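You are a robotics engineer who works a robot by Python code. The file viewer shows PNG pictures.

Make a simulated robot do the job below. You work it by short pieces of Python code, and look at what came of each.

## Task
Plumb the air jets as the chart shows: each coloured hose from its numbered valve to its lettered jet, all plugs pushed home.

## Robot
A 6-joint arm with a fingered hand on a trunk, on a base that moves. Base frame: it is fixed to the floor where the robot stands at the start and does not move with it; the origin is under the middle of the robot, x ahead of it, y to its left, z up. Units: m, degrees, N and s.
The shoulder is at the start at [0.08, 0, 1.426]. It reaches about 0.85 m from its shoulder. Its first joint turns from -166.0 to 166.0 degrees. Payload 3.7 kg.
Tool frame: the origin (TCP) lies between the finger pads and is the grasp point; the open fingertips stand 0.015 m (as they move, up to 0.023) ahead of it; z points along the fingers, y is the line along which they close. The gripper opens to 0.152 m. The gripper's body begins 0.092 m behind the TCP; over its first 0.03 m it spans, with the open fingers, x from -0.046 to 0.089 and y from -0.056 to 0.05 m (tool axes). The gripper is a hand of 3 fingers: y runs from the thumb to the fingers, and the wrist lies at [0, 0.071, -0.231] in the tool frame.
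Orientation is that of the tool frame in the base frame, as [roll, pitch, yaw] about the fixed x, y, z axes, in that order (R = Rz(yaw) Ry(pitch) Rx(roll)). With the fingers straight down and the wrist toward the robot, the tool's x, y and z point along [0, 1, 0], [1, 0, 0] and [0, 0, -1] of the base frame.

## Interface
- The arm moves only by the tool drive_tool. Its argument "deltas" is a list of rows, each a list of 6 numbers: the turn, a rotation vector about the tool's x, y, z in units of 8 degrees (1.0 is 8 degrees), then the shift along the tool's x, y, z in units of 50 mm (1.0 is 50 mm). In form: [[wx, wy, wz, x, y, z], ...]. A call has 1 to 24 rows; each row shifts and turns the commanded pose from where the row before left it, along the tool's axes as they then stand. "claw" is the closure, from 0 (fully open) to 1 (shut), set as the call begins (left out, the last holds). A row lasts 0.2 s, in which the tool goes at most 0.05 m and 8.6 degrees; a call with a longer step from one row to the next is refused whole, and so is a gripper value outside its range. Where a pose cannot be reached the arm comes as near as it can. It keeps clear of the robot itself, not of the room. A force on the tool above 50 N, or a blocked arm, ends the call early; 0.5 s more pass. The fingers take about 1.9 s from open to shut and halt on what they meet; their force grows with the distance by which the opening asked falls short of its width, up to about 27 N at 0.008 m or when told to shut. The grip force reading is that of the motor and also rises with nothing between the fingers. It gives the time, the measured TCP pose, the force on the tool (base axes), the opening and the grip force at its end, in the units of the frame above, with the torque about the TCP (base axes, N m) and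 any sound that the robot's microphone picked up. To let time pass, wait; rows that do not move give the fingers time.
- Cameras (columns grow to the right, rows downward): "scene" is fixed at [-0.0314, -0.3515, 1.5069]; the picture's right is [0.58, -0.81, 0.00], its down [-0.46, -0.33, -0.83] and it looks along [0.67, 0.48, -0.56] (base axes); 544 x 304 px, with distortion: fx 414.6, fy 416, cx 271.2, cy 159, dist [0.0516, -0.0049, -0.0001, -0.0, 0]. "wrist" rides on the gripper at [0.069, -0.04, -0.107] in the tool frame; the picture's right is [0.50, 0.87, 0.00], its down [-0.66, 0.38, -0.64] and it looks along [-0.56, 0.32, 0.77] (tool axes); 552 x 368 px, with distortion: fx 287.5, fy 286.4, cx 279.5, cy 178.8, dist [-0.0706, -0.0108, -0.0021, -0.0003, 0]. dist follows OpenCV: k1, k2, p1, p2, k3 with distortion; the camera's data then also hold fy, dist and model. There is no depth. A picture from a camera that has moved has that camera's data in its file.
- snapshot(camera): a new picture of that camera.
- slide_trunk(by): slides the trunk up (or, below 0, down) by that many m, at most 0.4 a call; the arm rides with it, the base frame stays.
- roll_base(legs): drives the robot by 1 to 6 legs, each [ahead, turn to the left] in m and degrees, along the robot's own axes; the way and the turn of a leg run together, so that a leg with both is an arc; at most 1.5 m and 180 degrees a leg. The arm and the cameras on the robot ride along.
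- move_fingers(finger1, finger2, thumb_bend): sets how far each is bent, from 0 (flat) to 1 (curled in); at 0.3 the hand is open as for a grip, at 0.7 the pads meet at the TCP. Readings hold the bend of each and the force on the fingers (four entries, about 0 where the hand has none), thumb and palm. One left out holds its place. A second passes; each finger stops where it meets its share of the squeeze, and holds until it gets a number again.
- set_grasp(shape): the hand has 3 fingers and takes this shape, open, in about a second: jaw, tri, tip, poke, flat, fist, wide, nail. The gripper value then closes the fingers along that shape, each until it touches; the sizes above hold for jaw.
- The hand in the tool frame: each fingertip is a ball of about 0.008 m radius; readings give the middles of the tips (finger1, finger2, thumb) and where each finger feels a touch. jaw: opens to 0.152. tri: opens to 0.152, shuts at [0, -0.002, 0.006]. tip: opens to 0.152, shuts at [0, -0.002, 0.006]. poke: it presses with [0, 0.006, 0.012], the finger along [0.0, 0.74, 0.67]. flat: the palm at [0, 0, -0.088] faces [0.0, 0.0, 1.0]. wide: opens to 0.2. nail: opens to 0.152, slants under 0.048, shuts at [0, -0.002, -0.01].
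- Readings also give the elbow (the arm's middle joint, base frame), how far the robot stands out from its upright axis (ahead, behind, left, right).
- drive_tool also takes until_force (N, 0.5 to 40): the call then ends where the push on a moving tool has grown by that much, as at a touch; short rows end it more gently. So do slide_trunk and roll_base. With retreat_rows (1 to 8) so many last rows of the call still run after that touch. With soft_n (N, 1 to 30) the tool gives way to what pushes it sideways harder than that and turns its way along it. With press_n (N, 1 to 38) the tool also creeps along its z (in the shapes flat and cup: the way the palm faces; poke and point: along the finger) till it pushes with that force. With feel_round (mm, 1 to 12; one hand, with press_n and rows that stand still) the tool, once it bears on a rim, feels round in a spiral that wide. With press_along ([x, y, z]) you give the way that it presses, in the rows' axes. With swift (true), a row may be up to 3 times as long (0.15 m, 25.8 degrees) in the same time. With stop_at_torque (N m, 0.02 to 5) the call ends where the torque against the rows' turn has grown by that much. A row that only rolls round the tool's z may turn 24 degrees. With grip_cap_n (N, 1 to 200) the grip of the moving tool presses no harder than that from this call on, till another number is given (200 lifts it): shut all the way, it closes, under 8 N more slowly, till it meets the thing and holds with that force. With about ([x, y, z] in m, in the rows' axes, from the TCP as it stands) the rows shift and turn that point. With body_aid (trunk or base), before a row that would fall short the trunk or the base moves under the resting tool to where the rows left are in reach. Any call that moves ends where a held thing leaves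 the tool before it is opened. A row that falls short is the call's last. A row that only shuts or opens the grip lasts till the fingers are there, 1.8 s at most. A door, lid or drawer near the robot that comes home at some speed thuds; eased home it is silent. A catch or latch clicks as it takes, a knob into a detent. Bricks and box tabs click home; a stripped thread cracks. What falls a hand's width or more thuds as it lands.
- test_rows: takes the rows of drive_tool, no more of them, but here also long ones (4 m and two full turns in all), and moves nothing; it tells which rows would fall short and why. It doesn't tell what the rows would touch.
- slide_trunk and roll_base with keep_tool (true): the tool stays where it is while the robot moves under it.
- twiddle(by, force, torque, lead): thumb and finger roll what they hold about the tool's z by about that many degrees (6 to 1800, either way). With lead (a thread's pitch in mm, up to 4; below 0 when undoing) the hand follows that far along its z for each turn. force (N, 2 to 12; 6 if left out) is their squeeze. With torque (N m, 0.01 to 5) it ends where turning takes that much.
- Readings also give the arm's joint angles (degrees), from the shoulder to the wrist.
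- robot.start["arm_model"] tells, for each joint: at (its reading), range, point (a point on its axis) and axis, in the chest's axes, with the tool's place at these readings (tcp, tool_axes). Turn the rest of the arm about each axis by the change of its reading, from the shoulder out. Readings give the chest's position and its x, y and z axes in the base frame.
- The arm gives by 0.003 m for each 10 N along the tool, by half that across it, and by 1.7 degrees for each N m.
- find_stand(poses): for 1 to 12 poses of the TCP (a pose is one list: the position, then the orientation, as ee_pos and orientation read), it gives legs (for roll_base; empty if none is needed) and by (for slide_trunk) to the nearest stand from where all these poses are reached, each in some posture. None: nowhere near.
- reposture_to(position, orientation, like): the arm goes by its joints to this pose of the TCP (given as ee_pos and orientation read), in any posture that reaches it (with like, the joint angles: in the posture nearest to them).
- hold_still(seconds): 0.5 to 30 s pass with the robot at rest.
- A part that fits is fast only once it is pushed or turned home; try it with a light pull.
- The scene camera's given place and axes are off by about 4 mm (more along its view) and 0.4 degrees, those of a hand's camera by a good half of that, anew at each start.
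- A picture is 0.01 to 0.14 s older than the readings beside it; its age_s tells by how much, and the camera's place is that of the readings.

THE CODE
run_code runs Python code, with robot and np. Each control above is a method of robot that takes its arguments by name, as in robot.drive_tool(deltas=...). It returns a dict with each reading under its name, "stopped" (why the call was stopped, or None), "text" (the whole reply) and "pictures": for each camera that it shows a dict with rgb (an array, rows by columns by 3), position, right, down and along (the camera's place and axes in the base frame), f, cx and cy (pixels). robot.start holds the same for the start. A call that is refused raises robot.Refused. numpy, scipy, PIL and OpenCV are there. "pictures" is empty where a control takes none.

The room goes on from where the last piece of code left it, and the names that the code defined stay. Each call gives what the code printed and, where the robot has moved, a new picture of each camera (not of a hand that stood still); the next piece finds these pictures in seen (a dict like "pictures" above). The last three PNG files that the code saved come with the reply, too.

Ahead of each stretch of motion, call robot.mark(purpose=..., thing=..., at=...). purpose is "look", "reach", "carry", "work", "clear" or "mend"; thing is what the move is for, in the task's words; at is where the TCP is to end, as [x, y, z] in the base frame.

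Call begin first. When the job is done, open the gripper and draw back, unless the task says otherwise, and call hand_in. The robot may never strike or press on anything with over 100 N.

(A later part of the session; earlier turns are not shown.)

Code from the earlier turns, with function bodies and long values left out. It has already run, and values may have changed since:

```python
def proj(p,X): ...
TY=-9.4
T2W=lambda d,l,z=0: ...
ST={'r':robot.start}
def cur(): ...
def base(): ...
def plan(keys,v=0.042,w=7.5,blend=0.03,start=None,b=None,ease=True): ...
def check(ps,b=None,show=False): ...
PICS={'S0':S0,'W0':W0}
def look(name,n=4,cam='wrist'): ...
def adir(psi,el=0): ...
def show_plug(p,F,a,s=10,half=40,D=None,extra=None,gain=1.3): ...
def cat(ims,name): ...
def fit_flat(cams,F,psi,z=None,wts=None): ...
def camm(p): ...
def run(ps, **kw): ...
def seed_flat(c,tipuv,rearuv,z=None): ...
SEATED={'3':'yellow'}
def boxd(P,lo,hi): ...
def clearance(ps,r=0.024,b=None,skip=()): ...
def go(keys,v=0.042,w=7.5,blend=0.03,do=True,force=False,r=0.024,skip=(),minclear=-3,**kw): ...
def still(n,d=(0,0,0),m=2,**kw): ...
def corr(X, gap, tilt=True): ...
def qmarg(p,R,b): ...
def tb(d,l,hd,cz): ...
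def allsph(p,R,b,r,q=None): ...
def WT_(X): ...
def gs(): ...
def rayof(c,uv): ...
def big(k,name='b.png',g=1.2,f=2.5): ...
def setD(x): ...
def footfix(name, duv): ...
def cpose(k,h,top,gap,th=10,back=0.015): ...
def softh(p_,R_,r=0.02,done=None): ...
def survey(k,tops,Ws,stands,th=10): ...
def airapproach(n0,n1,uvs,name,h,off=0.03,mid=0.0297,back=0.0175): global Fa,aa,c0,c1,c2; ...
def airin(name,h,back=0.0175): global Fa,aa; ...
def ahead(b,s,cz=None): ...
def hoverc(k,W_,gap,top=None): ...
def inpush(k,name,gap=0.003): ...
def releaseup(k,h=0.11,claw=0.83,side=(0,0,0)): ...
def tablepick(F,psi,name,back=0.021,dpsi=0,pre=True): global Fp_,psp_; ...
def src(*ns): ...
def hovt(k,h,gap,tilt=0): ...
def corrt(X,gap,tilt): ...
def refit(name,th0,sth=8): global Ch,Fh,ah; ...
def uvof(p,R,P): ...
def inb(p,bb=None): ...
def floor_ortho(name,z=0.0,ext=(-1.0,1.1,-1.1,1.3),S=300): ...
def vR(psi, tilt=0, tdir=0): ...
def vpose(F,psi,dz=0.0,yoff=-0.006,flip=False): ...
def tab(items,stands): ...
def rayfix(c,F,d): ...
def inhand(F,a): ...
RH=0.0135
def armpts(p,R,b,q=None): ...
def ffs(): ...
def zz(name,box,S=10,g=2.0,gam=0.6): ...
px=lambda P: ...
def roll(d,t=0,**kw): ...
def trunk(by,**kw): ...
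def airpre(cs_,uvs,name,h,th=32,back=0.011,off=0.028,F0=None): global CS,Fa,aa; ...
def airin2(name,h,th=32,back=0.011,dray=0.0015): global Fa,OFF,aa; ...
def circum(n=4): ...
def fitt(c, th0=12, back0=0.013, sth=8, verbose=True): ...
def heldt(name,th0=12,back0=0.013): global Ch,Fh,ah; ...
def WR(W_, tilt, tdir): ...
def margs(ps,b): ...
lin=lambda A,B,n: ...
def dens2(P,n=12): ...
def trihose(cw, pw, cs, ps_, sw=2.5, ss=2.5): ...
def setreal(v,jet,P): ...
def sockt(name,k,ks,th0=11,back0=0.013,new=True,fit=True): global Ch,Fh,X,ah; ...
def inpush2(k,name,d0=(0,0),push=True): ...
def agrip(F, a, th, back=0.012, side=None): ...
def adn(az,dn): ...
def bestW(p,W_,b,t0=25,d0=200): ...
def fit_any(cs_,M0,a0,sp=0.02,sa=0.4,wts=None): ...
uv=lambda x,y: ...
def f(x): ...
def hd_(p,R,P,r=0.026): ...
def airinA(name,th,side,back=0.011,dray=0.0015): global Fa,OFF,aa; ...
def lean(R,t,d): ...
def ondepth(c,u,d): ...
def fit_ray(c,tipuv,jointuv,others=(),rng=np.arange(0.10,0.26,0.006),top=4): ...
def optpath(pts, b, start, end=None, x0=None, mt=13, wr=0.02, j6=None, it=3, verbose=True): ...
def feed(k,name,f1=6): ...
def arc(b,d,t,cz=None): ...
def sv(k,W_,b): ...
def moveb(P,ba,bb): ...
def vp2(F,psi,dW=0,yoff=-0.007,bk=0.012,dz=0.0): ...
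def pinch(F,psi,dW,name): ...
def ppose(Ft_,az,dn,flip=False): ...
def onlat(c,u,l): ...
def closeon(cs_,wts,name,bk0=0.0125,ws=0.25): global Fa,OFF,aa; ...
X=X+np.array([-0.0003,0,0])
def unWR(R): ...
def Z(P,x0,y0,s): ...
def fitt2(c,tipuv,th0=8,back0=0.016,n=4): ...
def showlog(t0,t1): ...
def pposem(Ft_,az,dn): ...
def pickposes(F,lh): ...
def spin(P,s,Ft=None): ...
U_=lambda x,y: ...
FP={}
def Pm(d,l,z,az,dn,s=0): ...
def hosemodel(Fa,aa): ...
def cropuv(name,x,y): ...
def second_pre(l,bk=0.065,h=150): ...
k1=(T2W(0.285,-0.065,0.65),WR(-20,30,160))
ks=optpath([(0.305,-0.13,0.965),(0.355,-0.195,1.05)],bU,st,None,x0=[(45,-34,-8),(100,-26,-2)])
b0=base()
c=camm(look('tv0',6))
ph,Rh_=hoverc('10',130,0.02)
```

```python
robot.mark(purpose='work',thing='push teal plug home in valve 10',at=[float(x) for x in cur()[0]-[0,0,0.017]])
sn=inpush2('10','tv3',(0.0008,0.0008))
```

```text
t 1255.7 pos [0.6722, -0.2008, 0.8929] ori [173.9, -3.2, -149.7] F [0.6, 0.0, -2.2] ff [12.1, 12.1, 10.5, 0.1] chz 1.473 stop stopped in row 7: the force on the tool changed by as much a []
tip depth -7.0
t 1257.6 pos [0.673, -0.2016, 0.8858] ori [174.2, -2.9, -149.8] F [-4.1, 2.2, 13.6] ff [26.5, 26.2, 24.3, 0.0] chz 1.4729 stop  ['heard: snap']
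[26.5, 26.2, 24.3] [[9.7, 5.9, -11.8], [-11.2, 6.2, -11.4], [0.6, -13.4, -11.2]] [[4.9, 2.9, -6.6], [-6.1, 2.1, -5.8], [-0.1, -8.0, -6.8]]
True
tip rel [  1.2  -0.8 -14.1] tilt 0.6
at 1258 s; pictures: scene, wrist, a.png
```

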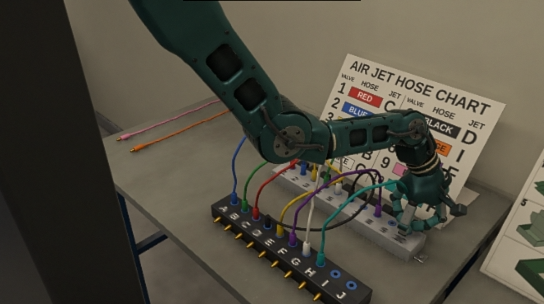

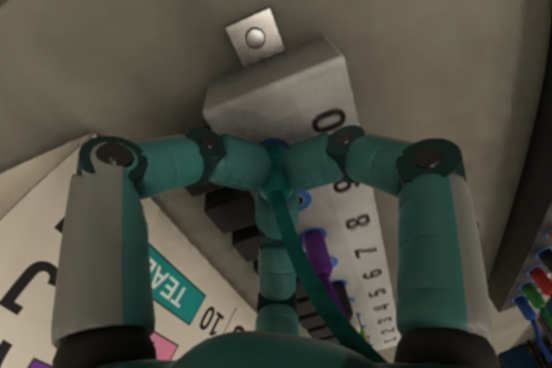

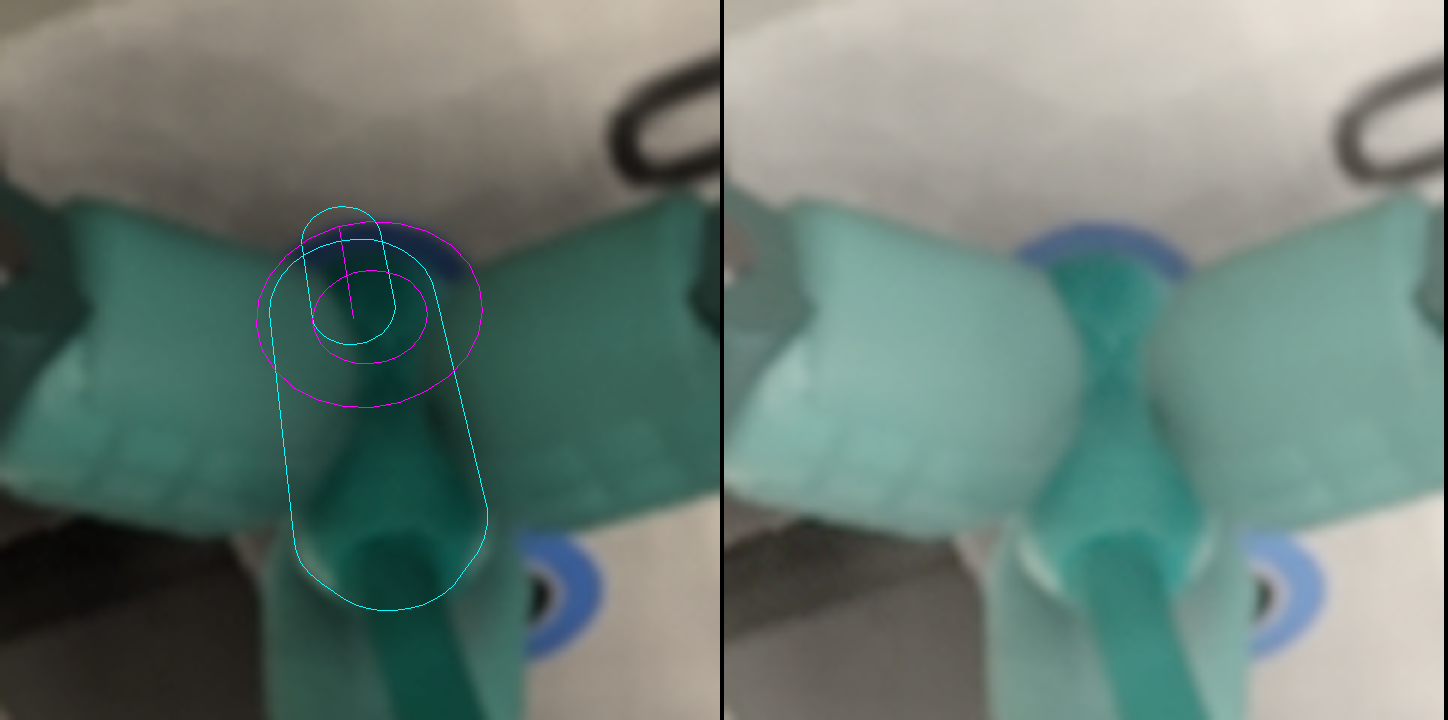

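```python
SEATED['10']='teal'
def pickposes2(nme,lh,lg):
    F,psi=FP[nme]; sf=adir(184+TY); g=agrip(T2W(0.267,lg,0.749),adn(184,54),32,0.0125,sf)[:2]
    return [vp2(F,psi,180,dz=0.045),vp2(F,psi,180),Pm(0.24,lh,0.808,201,15,10),(g[0]+sf*0.034+[0,0,0.026],g[1]),g]
bV=base(); vt=WT_([bV[0],bV[1],0])
for nme,lh,lg in (('orange',0.585,0.615),('pink',0.66,0.69)):
    print(nme)
    for (d_,l_,h_) in [(vt[0],vt[1],15),(vt[0],vt[1],45),(vt[0],vt[1],70),(0.185,0.20,90),(0.185,0.28,90)]:
        out=[]
        for cz in (1.26,1.31,1.36,1.42):
            b=tb(d_,l_,h_,cz); PP=pickposes2(nme,lh,lg); out.append(([round(qmarg(p,R,b)[0]) for p,R in PP]))
        print(np.round((d_,l_,h_),2),out)
```

```text
orange
[ 0.19  0.09 15.  ] [[24, 27, 17, 15, 19], [28, 32, 18, 23, -99], [32, 25, 19, -99, -99], [16, -99, 21, -99, -99]]
[ 0.19  0.09 45.  ] [[26, 29, 20, 8, 11], [29, 33, 21, 16, 21], [34, 39, 21, 23, -99], [34, -99, 23, -99, -99]]
[ 0.19  0.09 70.  ] [[28, 32, 22, 4, 7], [33, 37, 19, 12, 16], [38, 39, 19, 22, -99], [34, -99, 21, -99, -99]]
[ 0.18  0.2  90.  ] [[14, 21, 1, -10, -8], [22, 29, -1, -3, -1], [30, 37, -2, 6, 8], [37, 38, 0, 17, 22]]
[ 0.18  0.28 90.  ] [[6, 13, -11, -16, -16], [13, 21, -12, -9, -8], [22, 28, -12, -1, 1], [28, 28, -9, 10, 12]]
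pink
[ 0.19  0.09 15.  ] [[-99, -99, 18, -99, -99], [-99, -99, 19, -99, -99], [-99, -99, 21, -99, -99], [-99, -99, 24, -99, -99]]
[ 0.19  0.09 45.  ] [[29, 16, 20, -99, -99], [13, -99, 22, -99, -99], [-99, -99, 25, -99, -99], [-99, -99, 32, -99, -99]]
[ 0.19  0.09 70.  ] [[31, 20, 25, 19, -99], [18, -99, 27, -99, -99], [-99, -99, 31, -99, -99], [-99, -99, 37, -99, -99]]
[ 0.18  0.2  90.  ] [[25, 32, 15, -3, 0], [33, 40, 12, 5, 8], [41, 43, 12, 14, 20], [38, 18, 14, 16, -99]]
[ 0.18  0.28 90.  ] [[15, 22, 0, -10, -9], [23, 30, -2, -3, -1], [31, 37, -2, 5, 8], [37, 38, 0, 16, 21]]
at 1258 s; pictures: none, as the robot has not moved
```

```python
robot.mark(purpose='clear',thing='teal hose plug in valve 10',at=[float(x) for x in T2W(0.735,-0.145,0.965)])
still(2,(0,0,0.005)); still(4,(0,0,0.010),m=4,claw=0.79); pc,Rc_=ST['cmd']
go([(pc+T2W(0.002,-0.002,0.025),Rc_),(T2W(0.735,-0.145,0.965),lean(Rc_,6,170))],v=0.022,r=0.024,blend=0.012,until_force=4,skip=('10',),minclear=-6); gs(); look('tv4',6); look('tv4s',8,'scene'); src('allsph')
```

```text
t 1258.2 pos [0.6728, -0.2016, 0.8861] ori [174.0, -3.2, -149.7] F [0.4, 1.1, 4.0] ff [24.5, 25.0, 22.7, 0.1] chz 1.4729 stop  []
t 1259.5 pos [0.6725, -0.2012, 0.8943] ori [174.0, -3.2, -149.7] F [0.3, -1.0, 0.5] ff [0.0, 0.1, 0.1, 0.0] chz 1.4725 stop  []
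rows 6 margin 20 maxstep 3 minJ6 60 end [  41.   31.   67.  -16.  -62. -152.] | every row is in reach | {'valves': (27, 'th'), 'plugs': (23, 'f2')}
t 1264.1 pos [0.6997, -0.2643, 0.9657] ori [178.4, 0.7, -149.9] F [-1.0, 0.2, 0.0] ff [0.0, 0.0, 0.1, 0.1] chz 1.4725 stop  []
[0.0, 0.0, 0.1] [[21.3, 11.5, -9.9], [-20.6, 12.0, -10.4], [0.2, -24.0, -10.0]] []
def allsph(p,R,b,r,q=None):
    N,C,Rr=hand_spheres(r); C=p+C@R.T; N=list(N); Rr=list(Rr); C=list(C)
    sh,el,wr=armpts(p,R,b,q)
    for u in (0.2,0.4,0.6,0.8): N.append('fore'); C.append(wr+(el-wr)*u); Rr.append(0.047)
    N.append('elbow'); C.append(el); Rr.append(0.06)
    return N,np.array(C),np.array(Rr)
at 1264 s; pictures: scene, wrist
```

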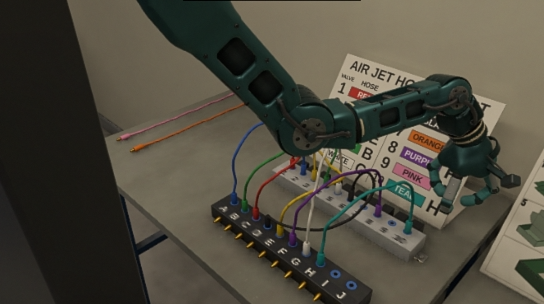

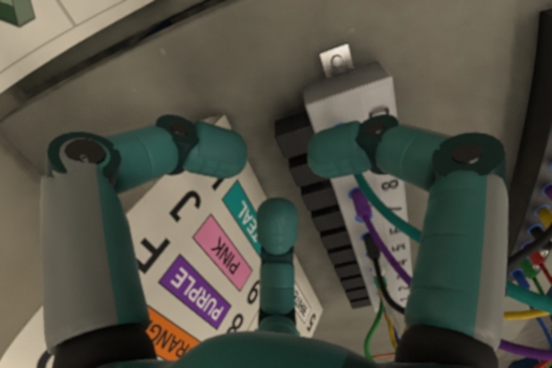

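```python
def overarch(p,R,b,r=0.026,box=((0.48,-0.115,0.8),(0.735,0.30,1.075))):
    N,C,Rr=allsph(p,R,b,r); d=boxd(WT_(C),*box)-Rr; i=d.argmin(); return round(d[i]*1e3),N[i]
F,psi=FP['orange']; b0=base(); DZ=0.195
hov=vp2(F,psi,180,dz=0.045+DZ); print(unWR(hov[1]),qmarg(*hov,b0))
st=ST['cmd']
ks=optpath([(0.73,-0.17,1.08),(0.70,-0.08,1.15),(0.70,0.13,1.16),(0.66,0.36,1.14),(0.56,0.55,1.10)],b0,st,hov,x0=[(115,-15,5),(100,-28,5),(75,-35,-5),(20,-35,-12),(-45,-15,-10)])
ps=plan(ks,start=st); print(check(ps),clearance(ps,0.026)); print([overarch(p,R,b0) for p,R in ps])
bl=(*b0[:3],b0[3]-DZ); 
for p,R in pickposes2('orange',0.585,0.615): print(round(qmarg(p,R,bl)[0]),overarch(p,R,bl),clearance([(p,R)],0.02,bl),np.round(WT_(armpts(p,R,bl)[1]),2))
```

```text
(-81, 0, 180) (np.float64(25.034535053113018), array([-49.8224,  44.3464,  66.2252,  21.9852, -76.923 , 146.9655]))
[[113.0, -16.0, 3.0], [89.0, -30.0, 2.0], [59.0, -67.0, -1.0], [9.0, -79.0, -25.0], [-43.0, -35.0, -0.0]]
rows 40 margin 11 maxstep 13 minJ6 62 end [-50.  44.  66.  22. -77. 147.] {}
[(-8, 'palm'), (-3, 'palm'), (7, 'f2'), (11, 'f2'), (24, 'f2'), (20, 'f1'), (35, 'f1'), (50, 'f1'), (56, 'elbow'), (57, 'f1'), (57, 'f1'), (57, 'f1'), (49, 'cam'), (36, 'cam'), (24, 'cam'), (16, 'cam'), (9, 'cam'), (4, 'cam'), (2, 'cam'), (2, 'cam'), (3, 'th'), (-1, 'th'), (13, 'th'), (36, 'palm'), (49, 'palm'), (64, 'palm'), (72, 'f2'), (81, 'f2'), (95, 'f2'), (109, 'elbow'), (106, 'elbow'), (104, 'elbow'), (108, 'elbow'), (113, 'elbow'), (118, 'elbow'), (124, 'elbow'), (130, 'elbow'), (136, 'elbow'), (141, 'elbow'), (146, 'elbow'), (148, 'elbow')]
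25 (48, 'elbow') {} [0.38 0.35 1.06]
28 (48, 'elbow') {'table': (3, 'f1')} [0.38 0.34 1.05]
16 (158, 'elbow') {'table': (29, 'f1')} [0.26 0.21 0.95]
19 (132, 'elbow') {} [0.3  0.36 1.05]
18 (120, 'elbow') {'table': (27, 'f2')} [0.32 0.38 1.07]
at 1264 s; pictures: none, as the robot has not moved
```

```python
ks=optpath([(0.735,-0.175,1.08),(0.71,-0.08,1.16),(0.71,0.13,1.18),(0.67,0.36,1.15),(0.56,0.55,1.10)],b0,st,hov,x0=[(113,-14,3),(92,-30,2),(62,-62,-1),(9,-72,-22),(-43,-33,-3)])
ps=go(ks,do=False,r=0.026); oa=[overarch(p,R,b0)[0] for p,R in ps]; print(oa)
if min(oa[4:])>8:
    robot.mark(purpose='reach',thing='orange hose near plug',at=[float(x) for x in vp2(F,psi,180)[0]])
    go(ks,r=0.026,claw=0.78); look('o00s',8,'scene'); trunk(-DZ); c=camm(look('o0',8)); big('o0','a.png')
```

```text
[[110.0, -16.0, -4.0], [82.0, -35.0, 1.0], [50.0, -74.0, 2.0], [3.0, -81.0, -15.0], [-44.0, -41.0, 4.0]]
rows 39 margin 11 maxstep 14 minJ6 62 end [-50.  44.  66.  22. -77. 147.] | every row is in reach | {}
[-8, -2, 10, 17, 30, 24, 30, 46, 53, 55, 61, 71, 63, 52, 42, 31, 25, 19, 16, 15, 18, 12, 15, 43, 68, 87, 93, 105, 109, 111, 114, 119, 123, 128, 133, 137, 142, 145, 147, 148]
rows 39 margin 11 maxstep 14 minJ6 62 end [-50.  44.  66.  22. -77. 147.] | every row is in reach | {}
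t 1268.5 pos [0.719, 0.1574, 1.1625] ori [97.3, 15.8, 91.5] F [-0.5, -0.3, -0.1] ff [0.1, 0.0, 0.0, 0.0] chz 1.4725 stop  []
t 1272.7 pos [0.5824, 0.561, 1.0832] ori [179.9, 0.1, -0.3] F [0.8, -0.1, -0.7] ff [0.1, 0.1, 0.1, 0.0] chz 1.4725 stop  []
t 1275.6 pos [0.5819, 0.5608, 0.8882] ori [179.9, 0.1, -0.2] F [0.8, -0.3, 0.1] ff [0.0, 0.0, 0.1, 0.0] chz 1.2793 stop  []
at 1276 s; pictures: scene, wrist, a.png
```

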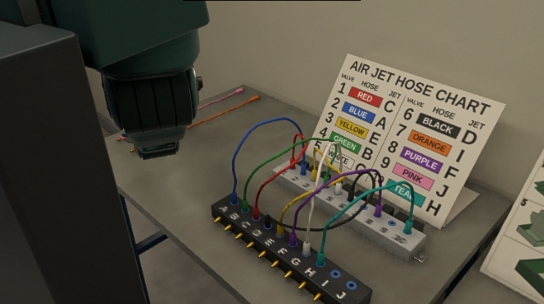

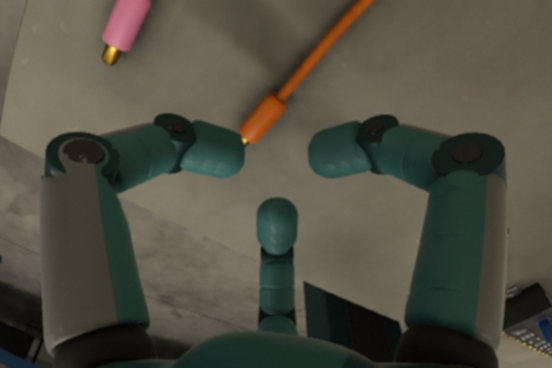

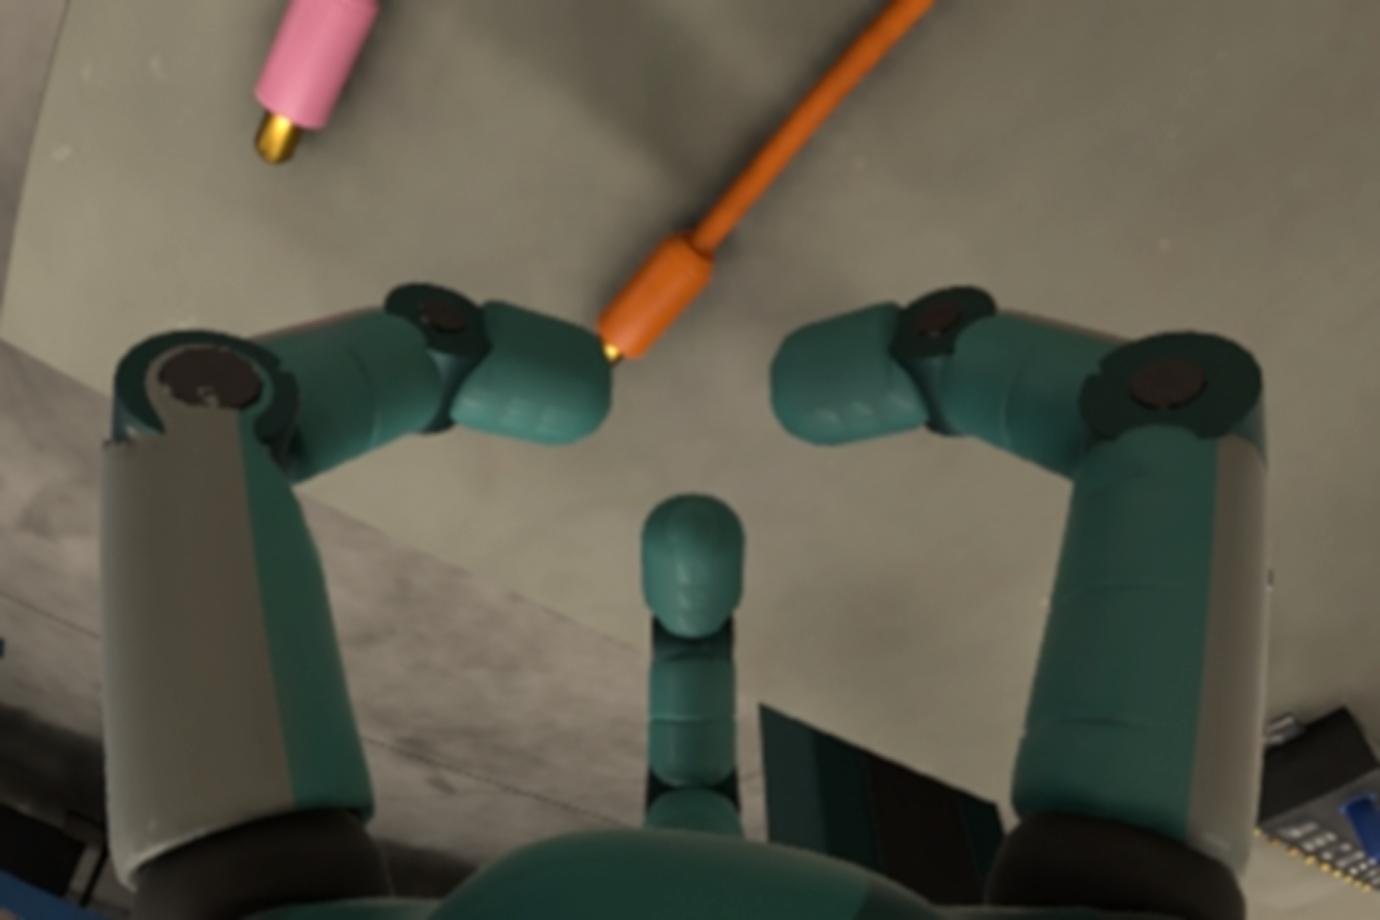

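```python
F1,psi1,sc=seed_flat(c,uv(590,378),uv(700,245)); print(np.round(WT_(F1),4),round((psi1-TY)%360,1),round(sc,2))
Fp,psip,scp=fit_flat([c],*FP['pink']); print('pink',np.round(WT_(Fp),4),round((psip-TY)%360,1),round(scp,2))
cat([show_plug(c,F1,adir(psi1),s=6,half=45,gain=1.5),show_plug(c,Fp,adir(psip),s=6,half=45,gain=1.5)],'b.png')
PK=np.array([Fp-adir(psip)*s for s in np.linspace(-0.01,0.06,12)]); print(hd_(*vp2(F1,psi1,180),PK,0.026))
if np.linalg.norm(F1-F)<0.012 and abs((psi1-psi+180)%360-180)<10 and hd_(*vp2(F1,psi1,180),PK,0.026)[0]>8:
    res=pinch(F1,psi1,180,'o1'); print(res)
```

```text
[0.4661 0.6569 0.8465] 180.6 1.86
pink [0.4687 0.74   0.8465] 180.4 1.83
(31, 'th')
rows 2 margin 17 maxstep 4 minJ6 69 end [-51.  42.  64.  17. -69. 155.] | every row is in reach | {'table': (19, 'f1')}
t 1276.5 pos [0.5775, 0.5632, 0.8574] ori [-179.9, -0.1, -9.2] F [-0.7, -0.2, 0.8] ff [0.1, 0.0, 0.0, 0.0] chz 1.2792 stop  []
hover [0.4669 0.6564 0.8465] 180.5 2.17
corr [ 1.2 -0.7 -0. ]
t 1278.4 pos [0.5799, 0.5631, 0.8385] ori [-179.7, -0.1, -9.1] F [1.1, -0.1, 0.7] ff [0.6, 0.5, 0.0, 0.0] chz 1.2792 stop stopped in row 6: the force on the tool changed by as much a []
t 1281.3 pos [0.5797, 0.5631, 0.8384] ori [-179.8, -0.2, -9.1] F [-1.0, -0.3, -0.8] ff [1.9, 5.0, 6.1, 0.0] chz 1.2792 stop  ['mean force: [-0.11, 0.08, 0.42]']
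[1.9, 5.0, 6.1] [[11.7, 6.5, -11.6], [-13.7, 8.1, -10.3], [0.7, -18.0, -10.0]] [[13.0, 0.7, -9.6], [-11.2, 2.8, -9.8], [-0.3, -12.3, -9.8]]
(array([0.5679, 0.5713, 0.8465]), np.float64(171.0862232002753))
at 1281 s; pictures: scene, wrist, b.png, a.png
```

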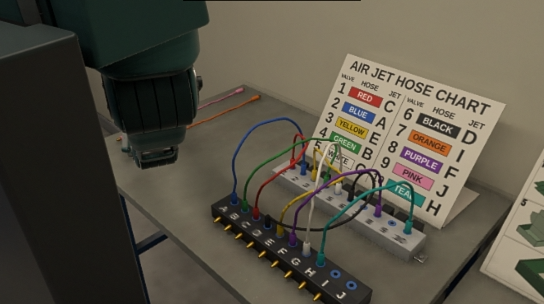

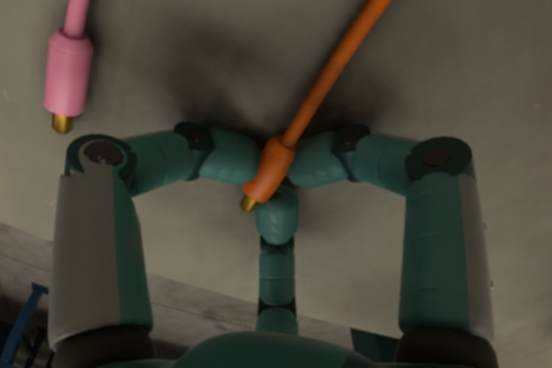

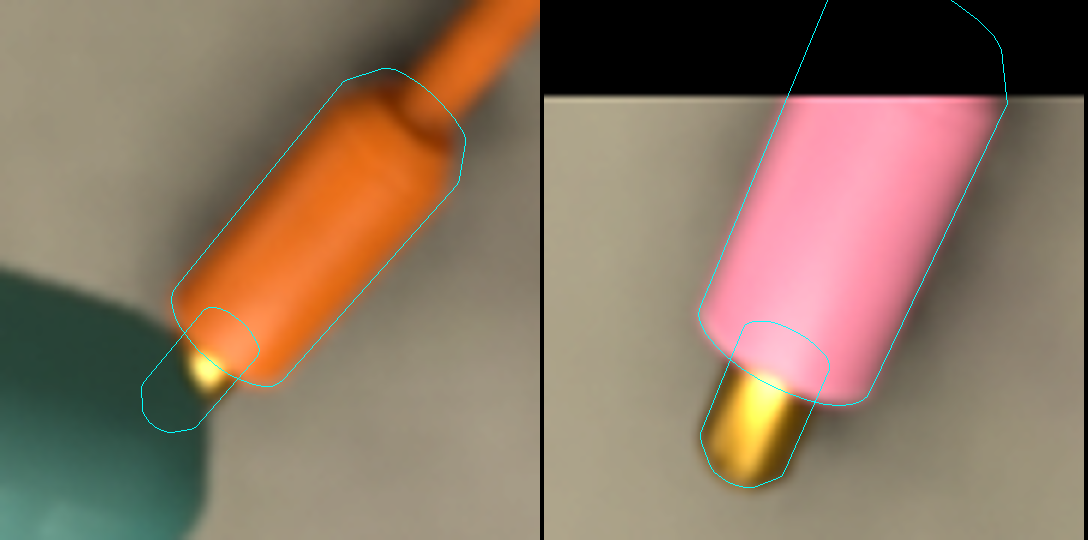

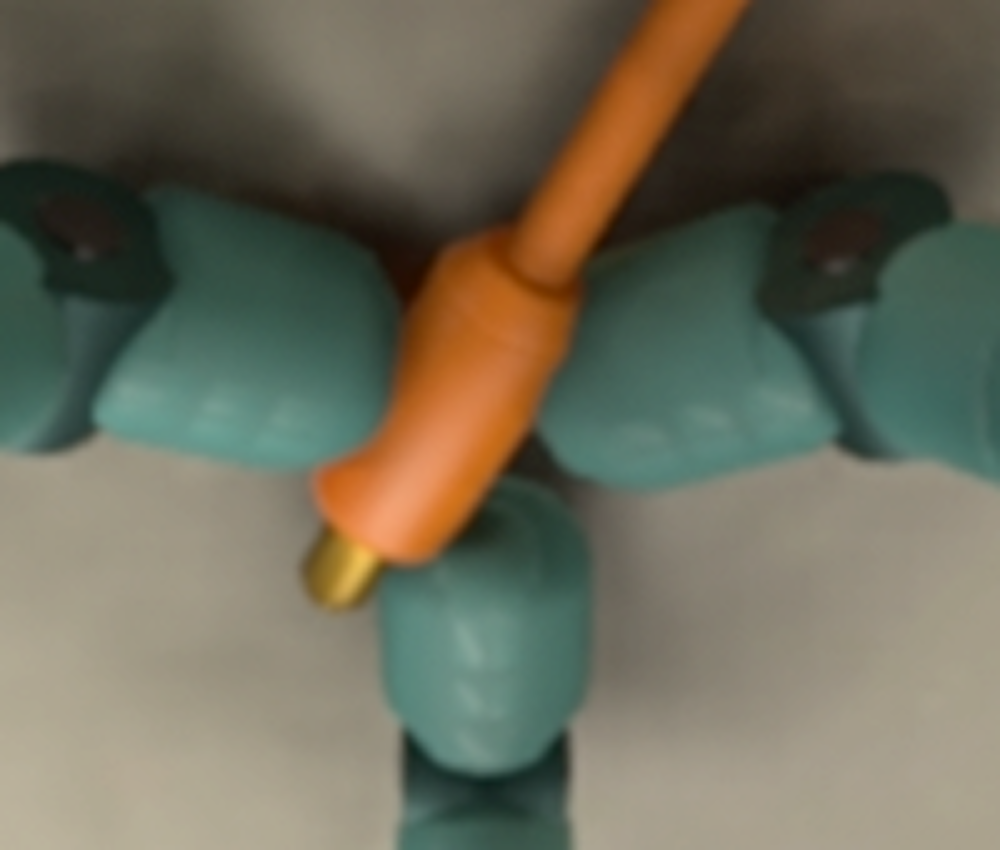

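```python
FP['pink']=(Fp,psip); pc,Rc_=ST['cmd']
kd=[(cur()[0]+[0,0,0.008],Rc_),Pm(0.35,0.618,0.859,192,0,2),Pm(0.285,0.594,0.842,198,8,6),Pm(0.24,0.577,0.808,201,15,10)]
robot.mark(purpose='carry',thing='orange hose to the table edge',at=[float(x) for x in kd[-1][0]])
go(kd,r=RH,blend=0.015,claw=1.0,grip_cap_n=14); gs()
```

```text
rows 8 margin 16 maxstep 9 minJ6 59 end [-80.  10. 101.   4. -59. 156.] | every row is in reach | {'table': (4, 'f1')}
t 1283.4 pos [0.3472, 0.5291, 0.8] ori [-169.9, -15.3, 11.5] F [-0.5, 0.2, 0.5] ff [3.7, 7.6, 10.4, 0.0] chz 1.2792 stop  []
[3.7, 7.6, 10.4] [[11.7, 6.5, -11.6], [-13.3, 6.8, -10.4], [0.0, -16.7, -10.8]] [[10.6, 1.3, -10.5], [-11.1, 1.9, -11.3], [0.2, -11.6, -10.7]]
at 1283 s; pictures: scene, wrist
```

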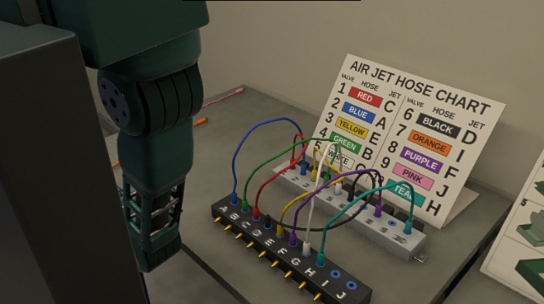

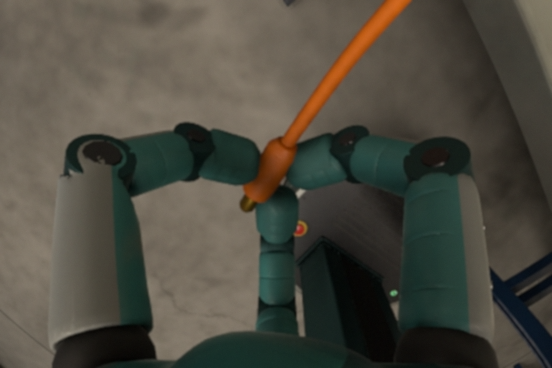

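```python
robot.mark(purpose='reach',thing='orange hose plug, end-on grip',at=[float(x) for x in T2W(0.275,0.61,0.757)])
still(7,(0,0,0),claw=0.77); c0=camm(look('o3',8)); big('o3','a.png')
```

```text
t 1286.0 pos [0.3474, 0.5291, 0.8001] ori [-169.9, -15.0, 11.4] F [-0.1, -0.6, 0.2] ff [0.0, 0.0, 0.0, 0.0] chz 1.2792 stop  ['mean force: [0.07, 0.15, -0.11]']
at 1286 s; pictures: scene, wrist, a.png
```

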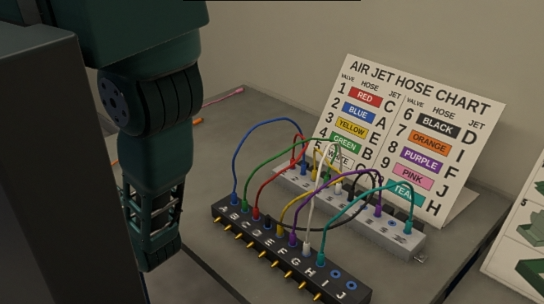

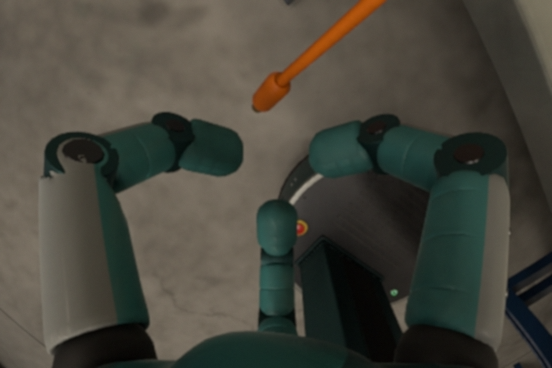

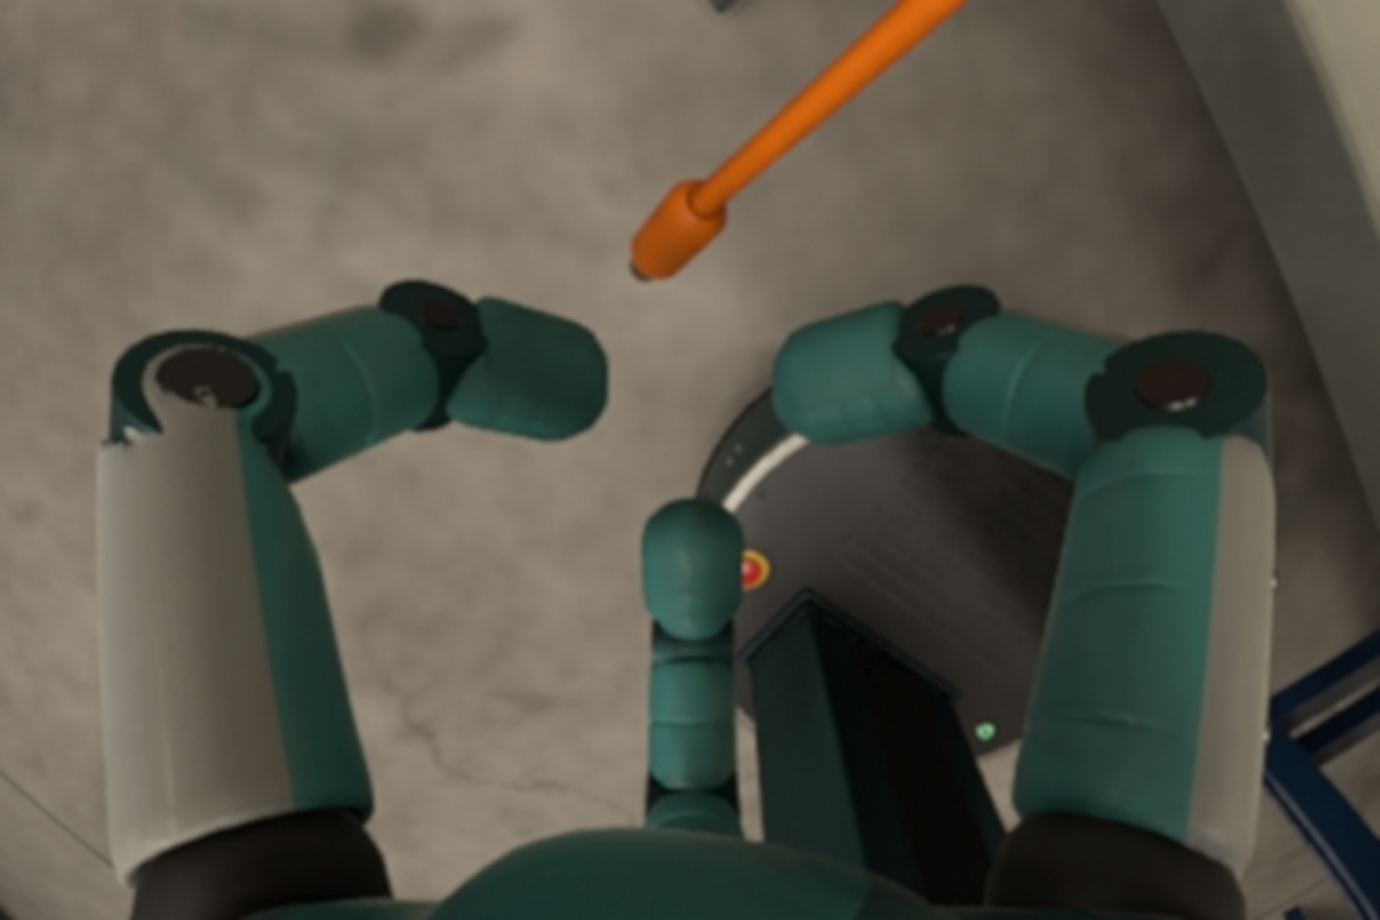

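```python
Fa,aa=fit_any([c0],T2W(0.265,0.602,0.748)-adn(190,54)*0.015,adn(190,54),sp=0.012,sa=0.3)
cat([show_plug(c0,Fa,aa,s=6,half=45,gain=1.7)],'a.png')
o_,r_=rayof(c0,proj(c0,Fa)); Fa=o_+r_*(0.748-o_[2])/r_[2]; print(np.round(WT_(Fa),3))
at=WT_(aa); azp=np.degrees(np.arctan2(at[1],at[0]))%360; print(azp)
HM=hosemodel(Fa,aa); sf=adir(188+TY)
g=agrip(Fa,adn(188,54),32,0.0125,sf); pre=(g[0]+sf*0.034+[0,0,0.026],g[1]); print(np.round(WT_(g[0]),3),unWR(g[1]),round(qmarg(*g[:2],base())[0]),round(qmarg(*pre,base())[0]))
mid=(T2W(0.228,0.592,0.812),WR(-30,6,200))
ps=go([mid,pre],do=False,r=0.026,blend=0.02); print([hd_(p,R,HM)[0] for p,R in ps])
```

```text
F [0.2616 0.6029 0.728 ] az -169 dn 52 sc [np.float64(2.31)]
[0.264 0.604 0.748]
191.06387896170375
[0.272 0.605 0.754] (8, 4, 8) 21 15
rows 12 margin 15 maxstep 9 minJ6 59 end [ -69.   40.   50.   43. -100.   80.] | every row is in reach | {'table': (28, 'f1')}
[39, 37, 32, 29, 29, 31, 33, 34, 35, 36, 35, 33, 33]
at 1290 s; pictures: scene, wrist, a.png
```

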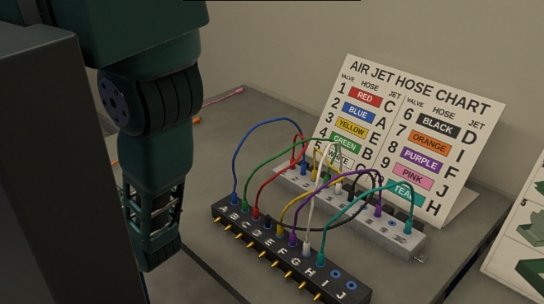

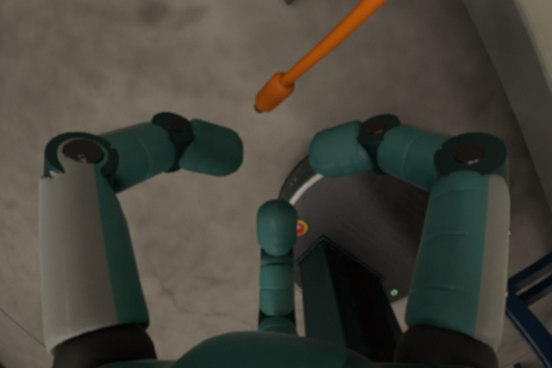

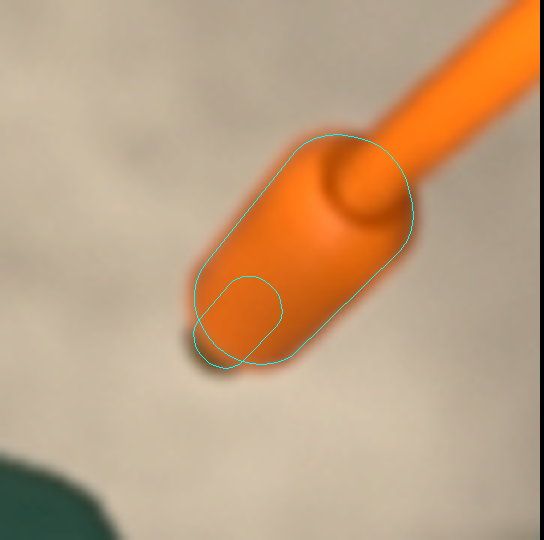

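```python
c0=camm(look('o3',8)); run(ps); c1=camm(look('o4',8)); big('o4','b.png')
Fa,aa=fit_any([c0,c1],Fa-aa*0.015,aa,sp=0.02,sa=0.3); cat([show_plug(c,Fa,aa,s=5,half=50,gain=1.7) for c in (c0,c1)],'a.png')
```

```text
t 1292.4 pos [0.333, 0.5543, 0.7789] ori [-175.9, 0.1, 88.3] F [-0.1, 0.6, -0.3] ff [0.1, 0.0, 0.0, 0.0] chz 1.2792 stop  []
F [0.2658 0.6024 0.7447] az -167 dn 57 sc [np.float64(2.0), np.float64(1.93)]
at 1292 s; pictures: scene, wrist, b.png, a.png
```

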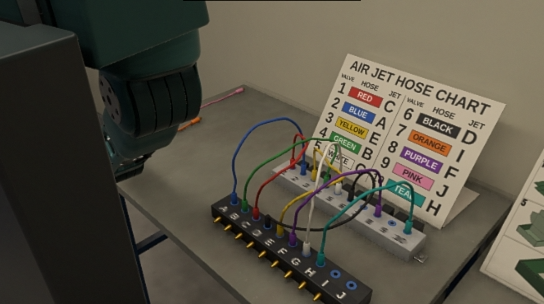

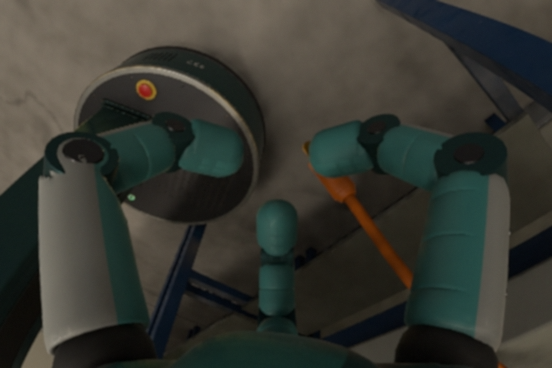

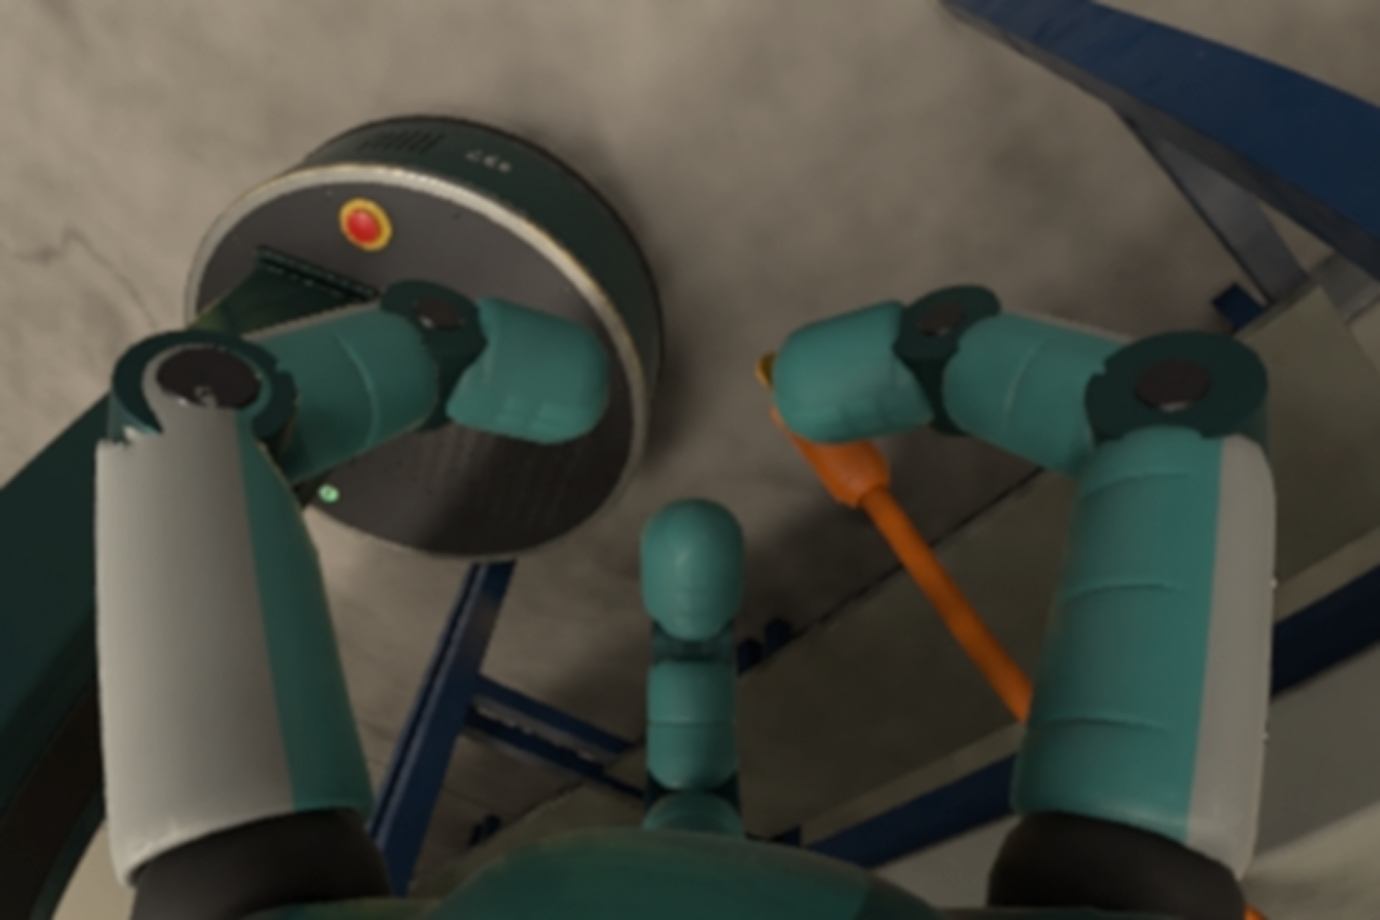

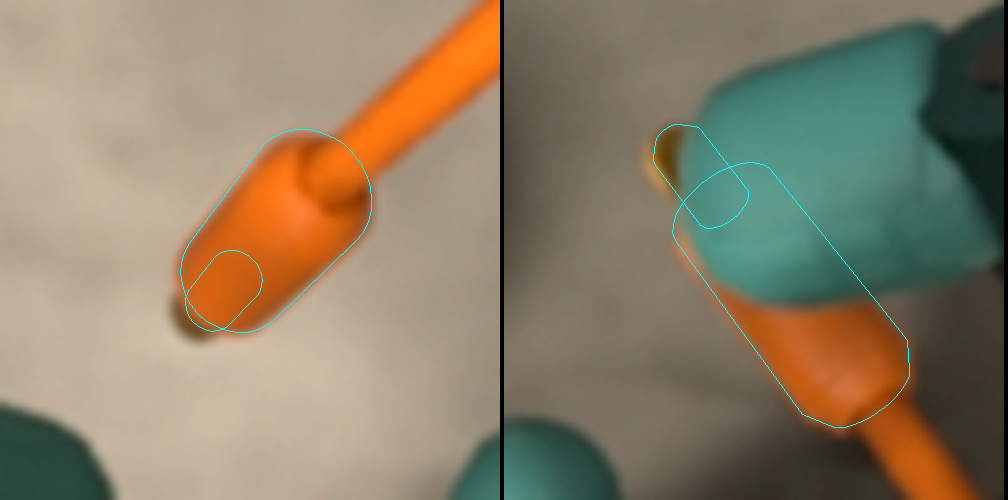

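```python
am_=adn(191,54); Fa=Fa-aa*0.015+am_*0.015; aa=am_.copy(); Fm_=Fa.copy(); sf=adir(190+TY)
airinA('o5',32,sf,back=0.0135,dray=0)
```

```text
rows 5 margin 16 maxstep 7 minJ6 93 end [-66.  48.  27.  41. -93.  66.] | every row is in reach | {'table': (22, 'f2')}
t 1293.7 pos [0.3679, 0.5521, 0.7509] ori [-176.0, 0.5, 90.2] F [0.3, -0.9, 0.2] ff [0.0, 0.0, 0.0, 0.1] chz 1.2792 stop  []
F [0.2654 0.6014 0.7441] az -169 dn 54 sc [np.float64(2.18)]
back 13.3 off [-1.9  0.2  0.1] [-0.01 -0.53  0.85]
to move [ 0.6 -1.8  0.1]
at 1294 s; pictures: scene, wrist, a.png
```

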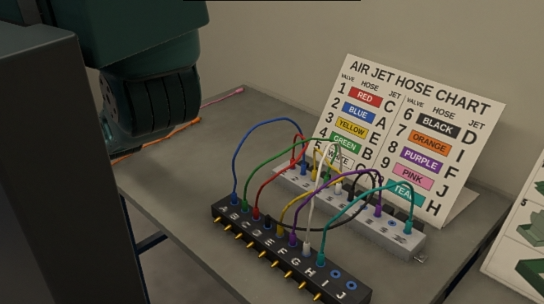

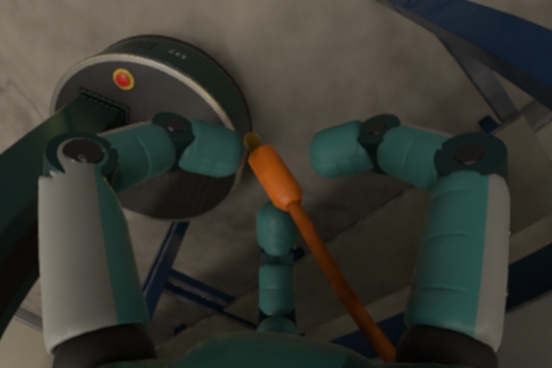

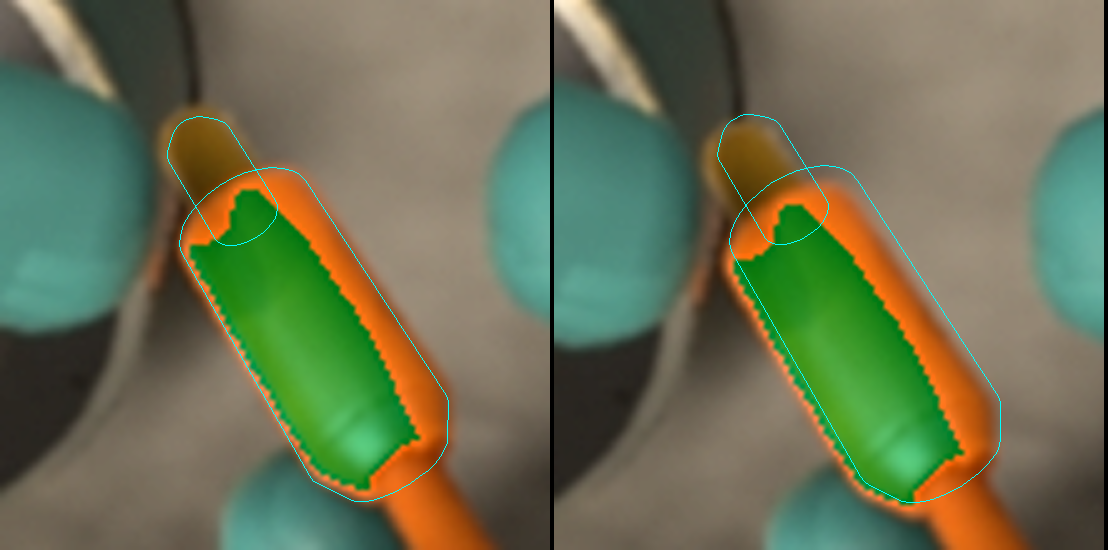

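```python
c3=camm(PICS['o5']); closeon([c0,c1,c3],[1,0.6,1],'o6',bk0=0.0138,ws=0.15)
```

```text
F [0.2652 0.6024 0.7454] az -168 dn 55 sc [np.float64(2.05), np.float64(1.82), np.float64(2.15)]
back 12.4 off [-0.9 -0.7 -0.4] [-0.02 -0.51  0.86]
move [ 0.3 -0.9  1.6]
t 1296.0 pos [0.3683, 0.5526, 0.7535] ori [-176.0, 0.5, 90.2] F [-0.7, 0.3, -0.1] ff [8.2, 7.6, 4.0, 0.0] chz 1.2792 stop  ['mean force: [0.16, 0.21, 0.06]']
[8.2, 7.6, 4.0] [[12.0, 6.9, -11.2], [-10.0, 6.2, -11.1], [0.3, -14.2, -10.7]] [[7.0, 3.8, -11.8], [-5.0, 3.6, -12.3], [1.9, -8.4, -3.9]]
centre [ 1.1 -0.9 -9.3] back 13.5 theta 12.4 ntilt -3.3 off 0.5 1.4 sc 1.84 tip [-0.2 -6.3 21.8]
at 1296 s; pictures: scene, wrist, a.png
```

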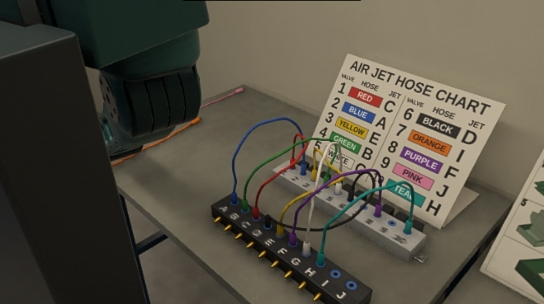

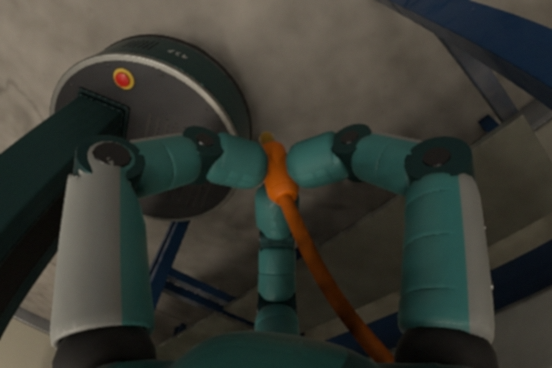

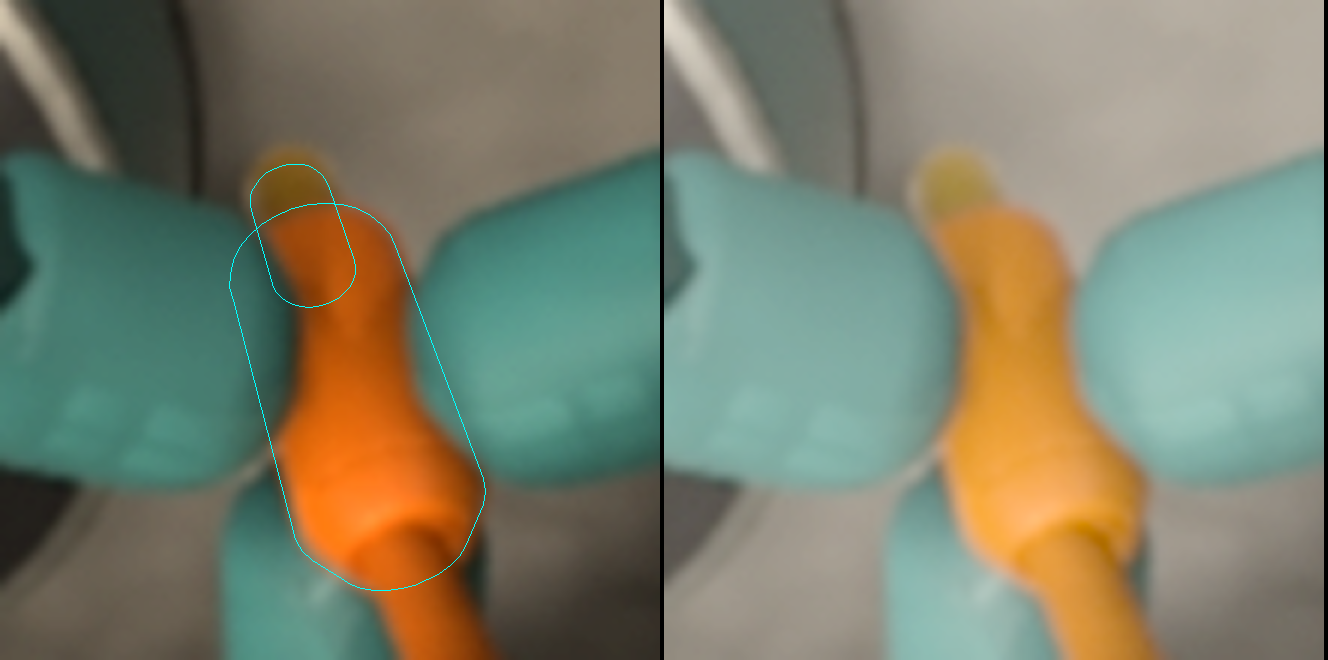

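```python
ph,Rh_=hoverc('I',210,0.02)
robot.mark(purpose='carry',thing='orange hose plug to jet I',at=[float(x) for x in ph])
k1=(T2W(0.165,0.56,0.755),WR(-5,10,235))
go([k1],r=RH,claw=1.0,grip_cap_n=14); trunk(1.474-base()[3]); roll(-0.26); gs(); print(np.round(WT_([*base()[:2],0]),3),base()[2]-TY,np.round(WT_(cur()[0]),3))
```

```text
rows 4 margin 19 maxstep 19 minJ6 85 end [-83.  21.  80.  32. -85. 102.] | every row is in reach | {}
t 1297.3 pos [0.2537, 0.5253, 0.7549] ori [175.2, -8.8, 75.5] F [0.2, 0.3, 0.1] ff [10.9, 10.1, 6.6, 0.1] chz 1.2792 stop  []
t 1300.3 pos [0.2552, 0.526, 0.9482] ori [175.2, -8.7, 75.6] F [0.0, 0.2, -1.5] ff [11.9, 10.2, 7.3, 0.1] chz 1.4742 stop  []
t 1302.7 pos [-0.0115, 0.5017, 0.9481] ori [174.8, -8.9, 75.7] F [-1.0, 0.0, -1.1] ff [13.0, 12.2, 9.5, 0.0] chz 1.4732 stop  []
[13.0, 12.2, 9.5] [[11.8, 7.3, -9.9], [-10.5, 6.5, -9.9], [-0.2, -12.6, -11.0]] [[6.5, 3.6, -9.2], [-4.1, 2.9, -11.0], [1.4, -6.9, -4.5]]
[-0.065  0.021  0.   ] 14.782208417056633 [-0.093  0.493  0.948]
at 1303 s; pictures: scene, wrist
```

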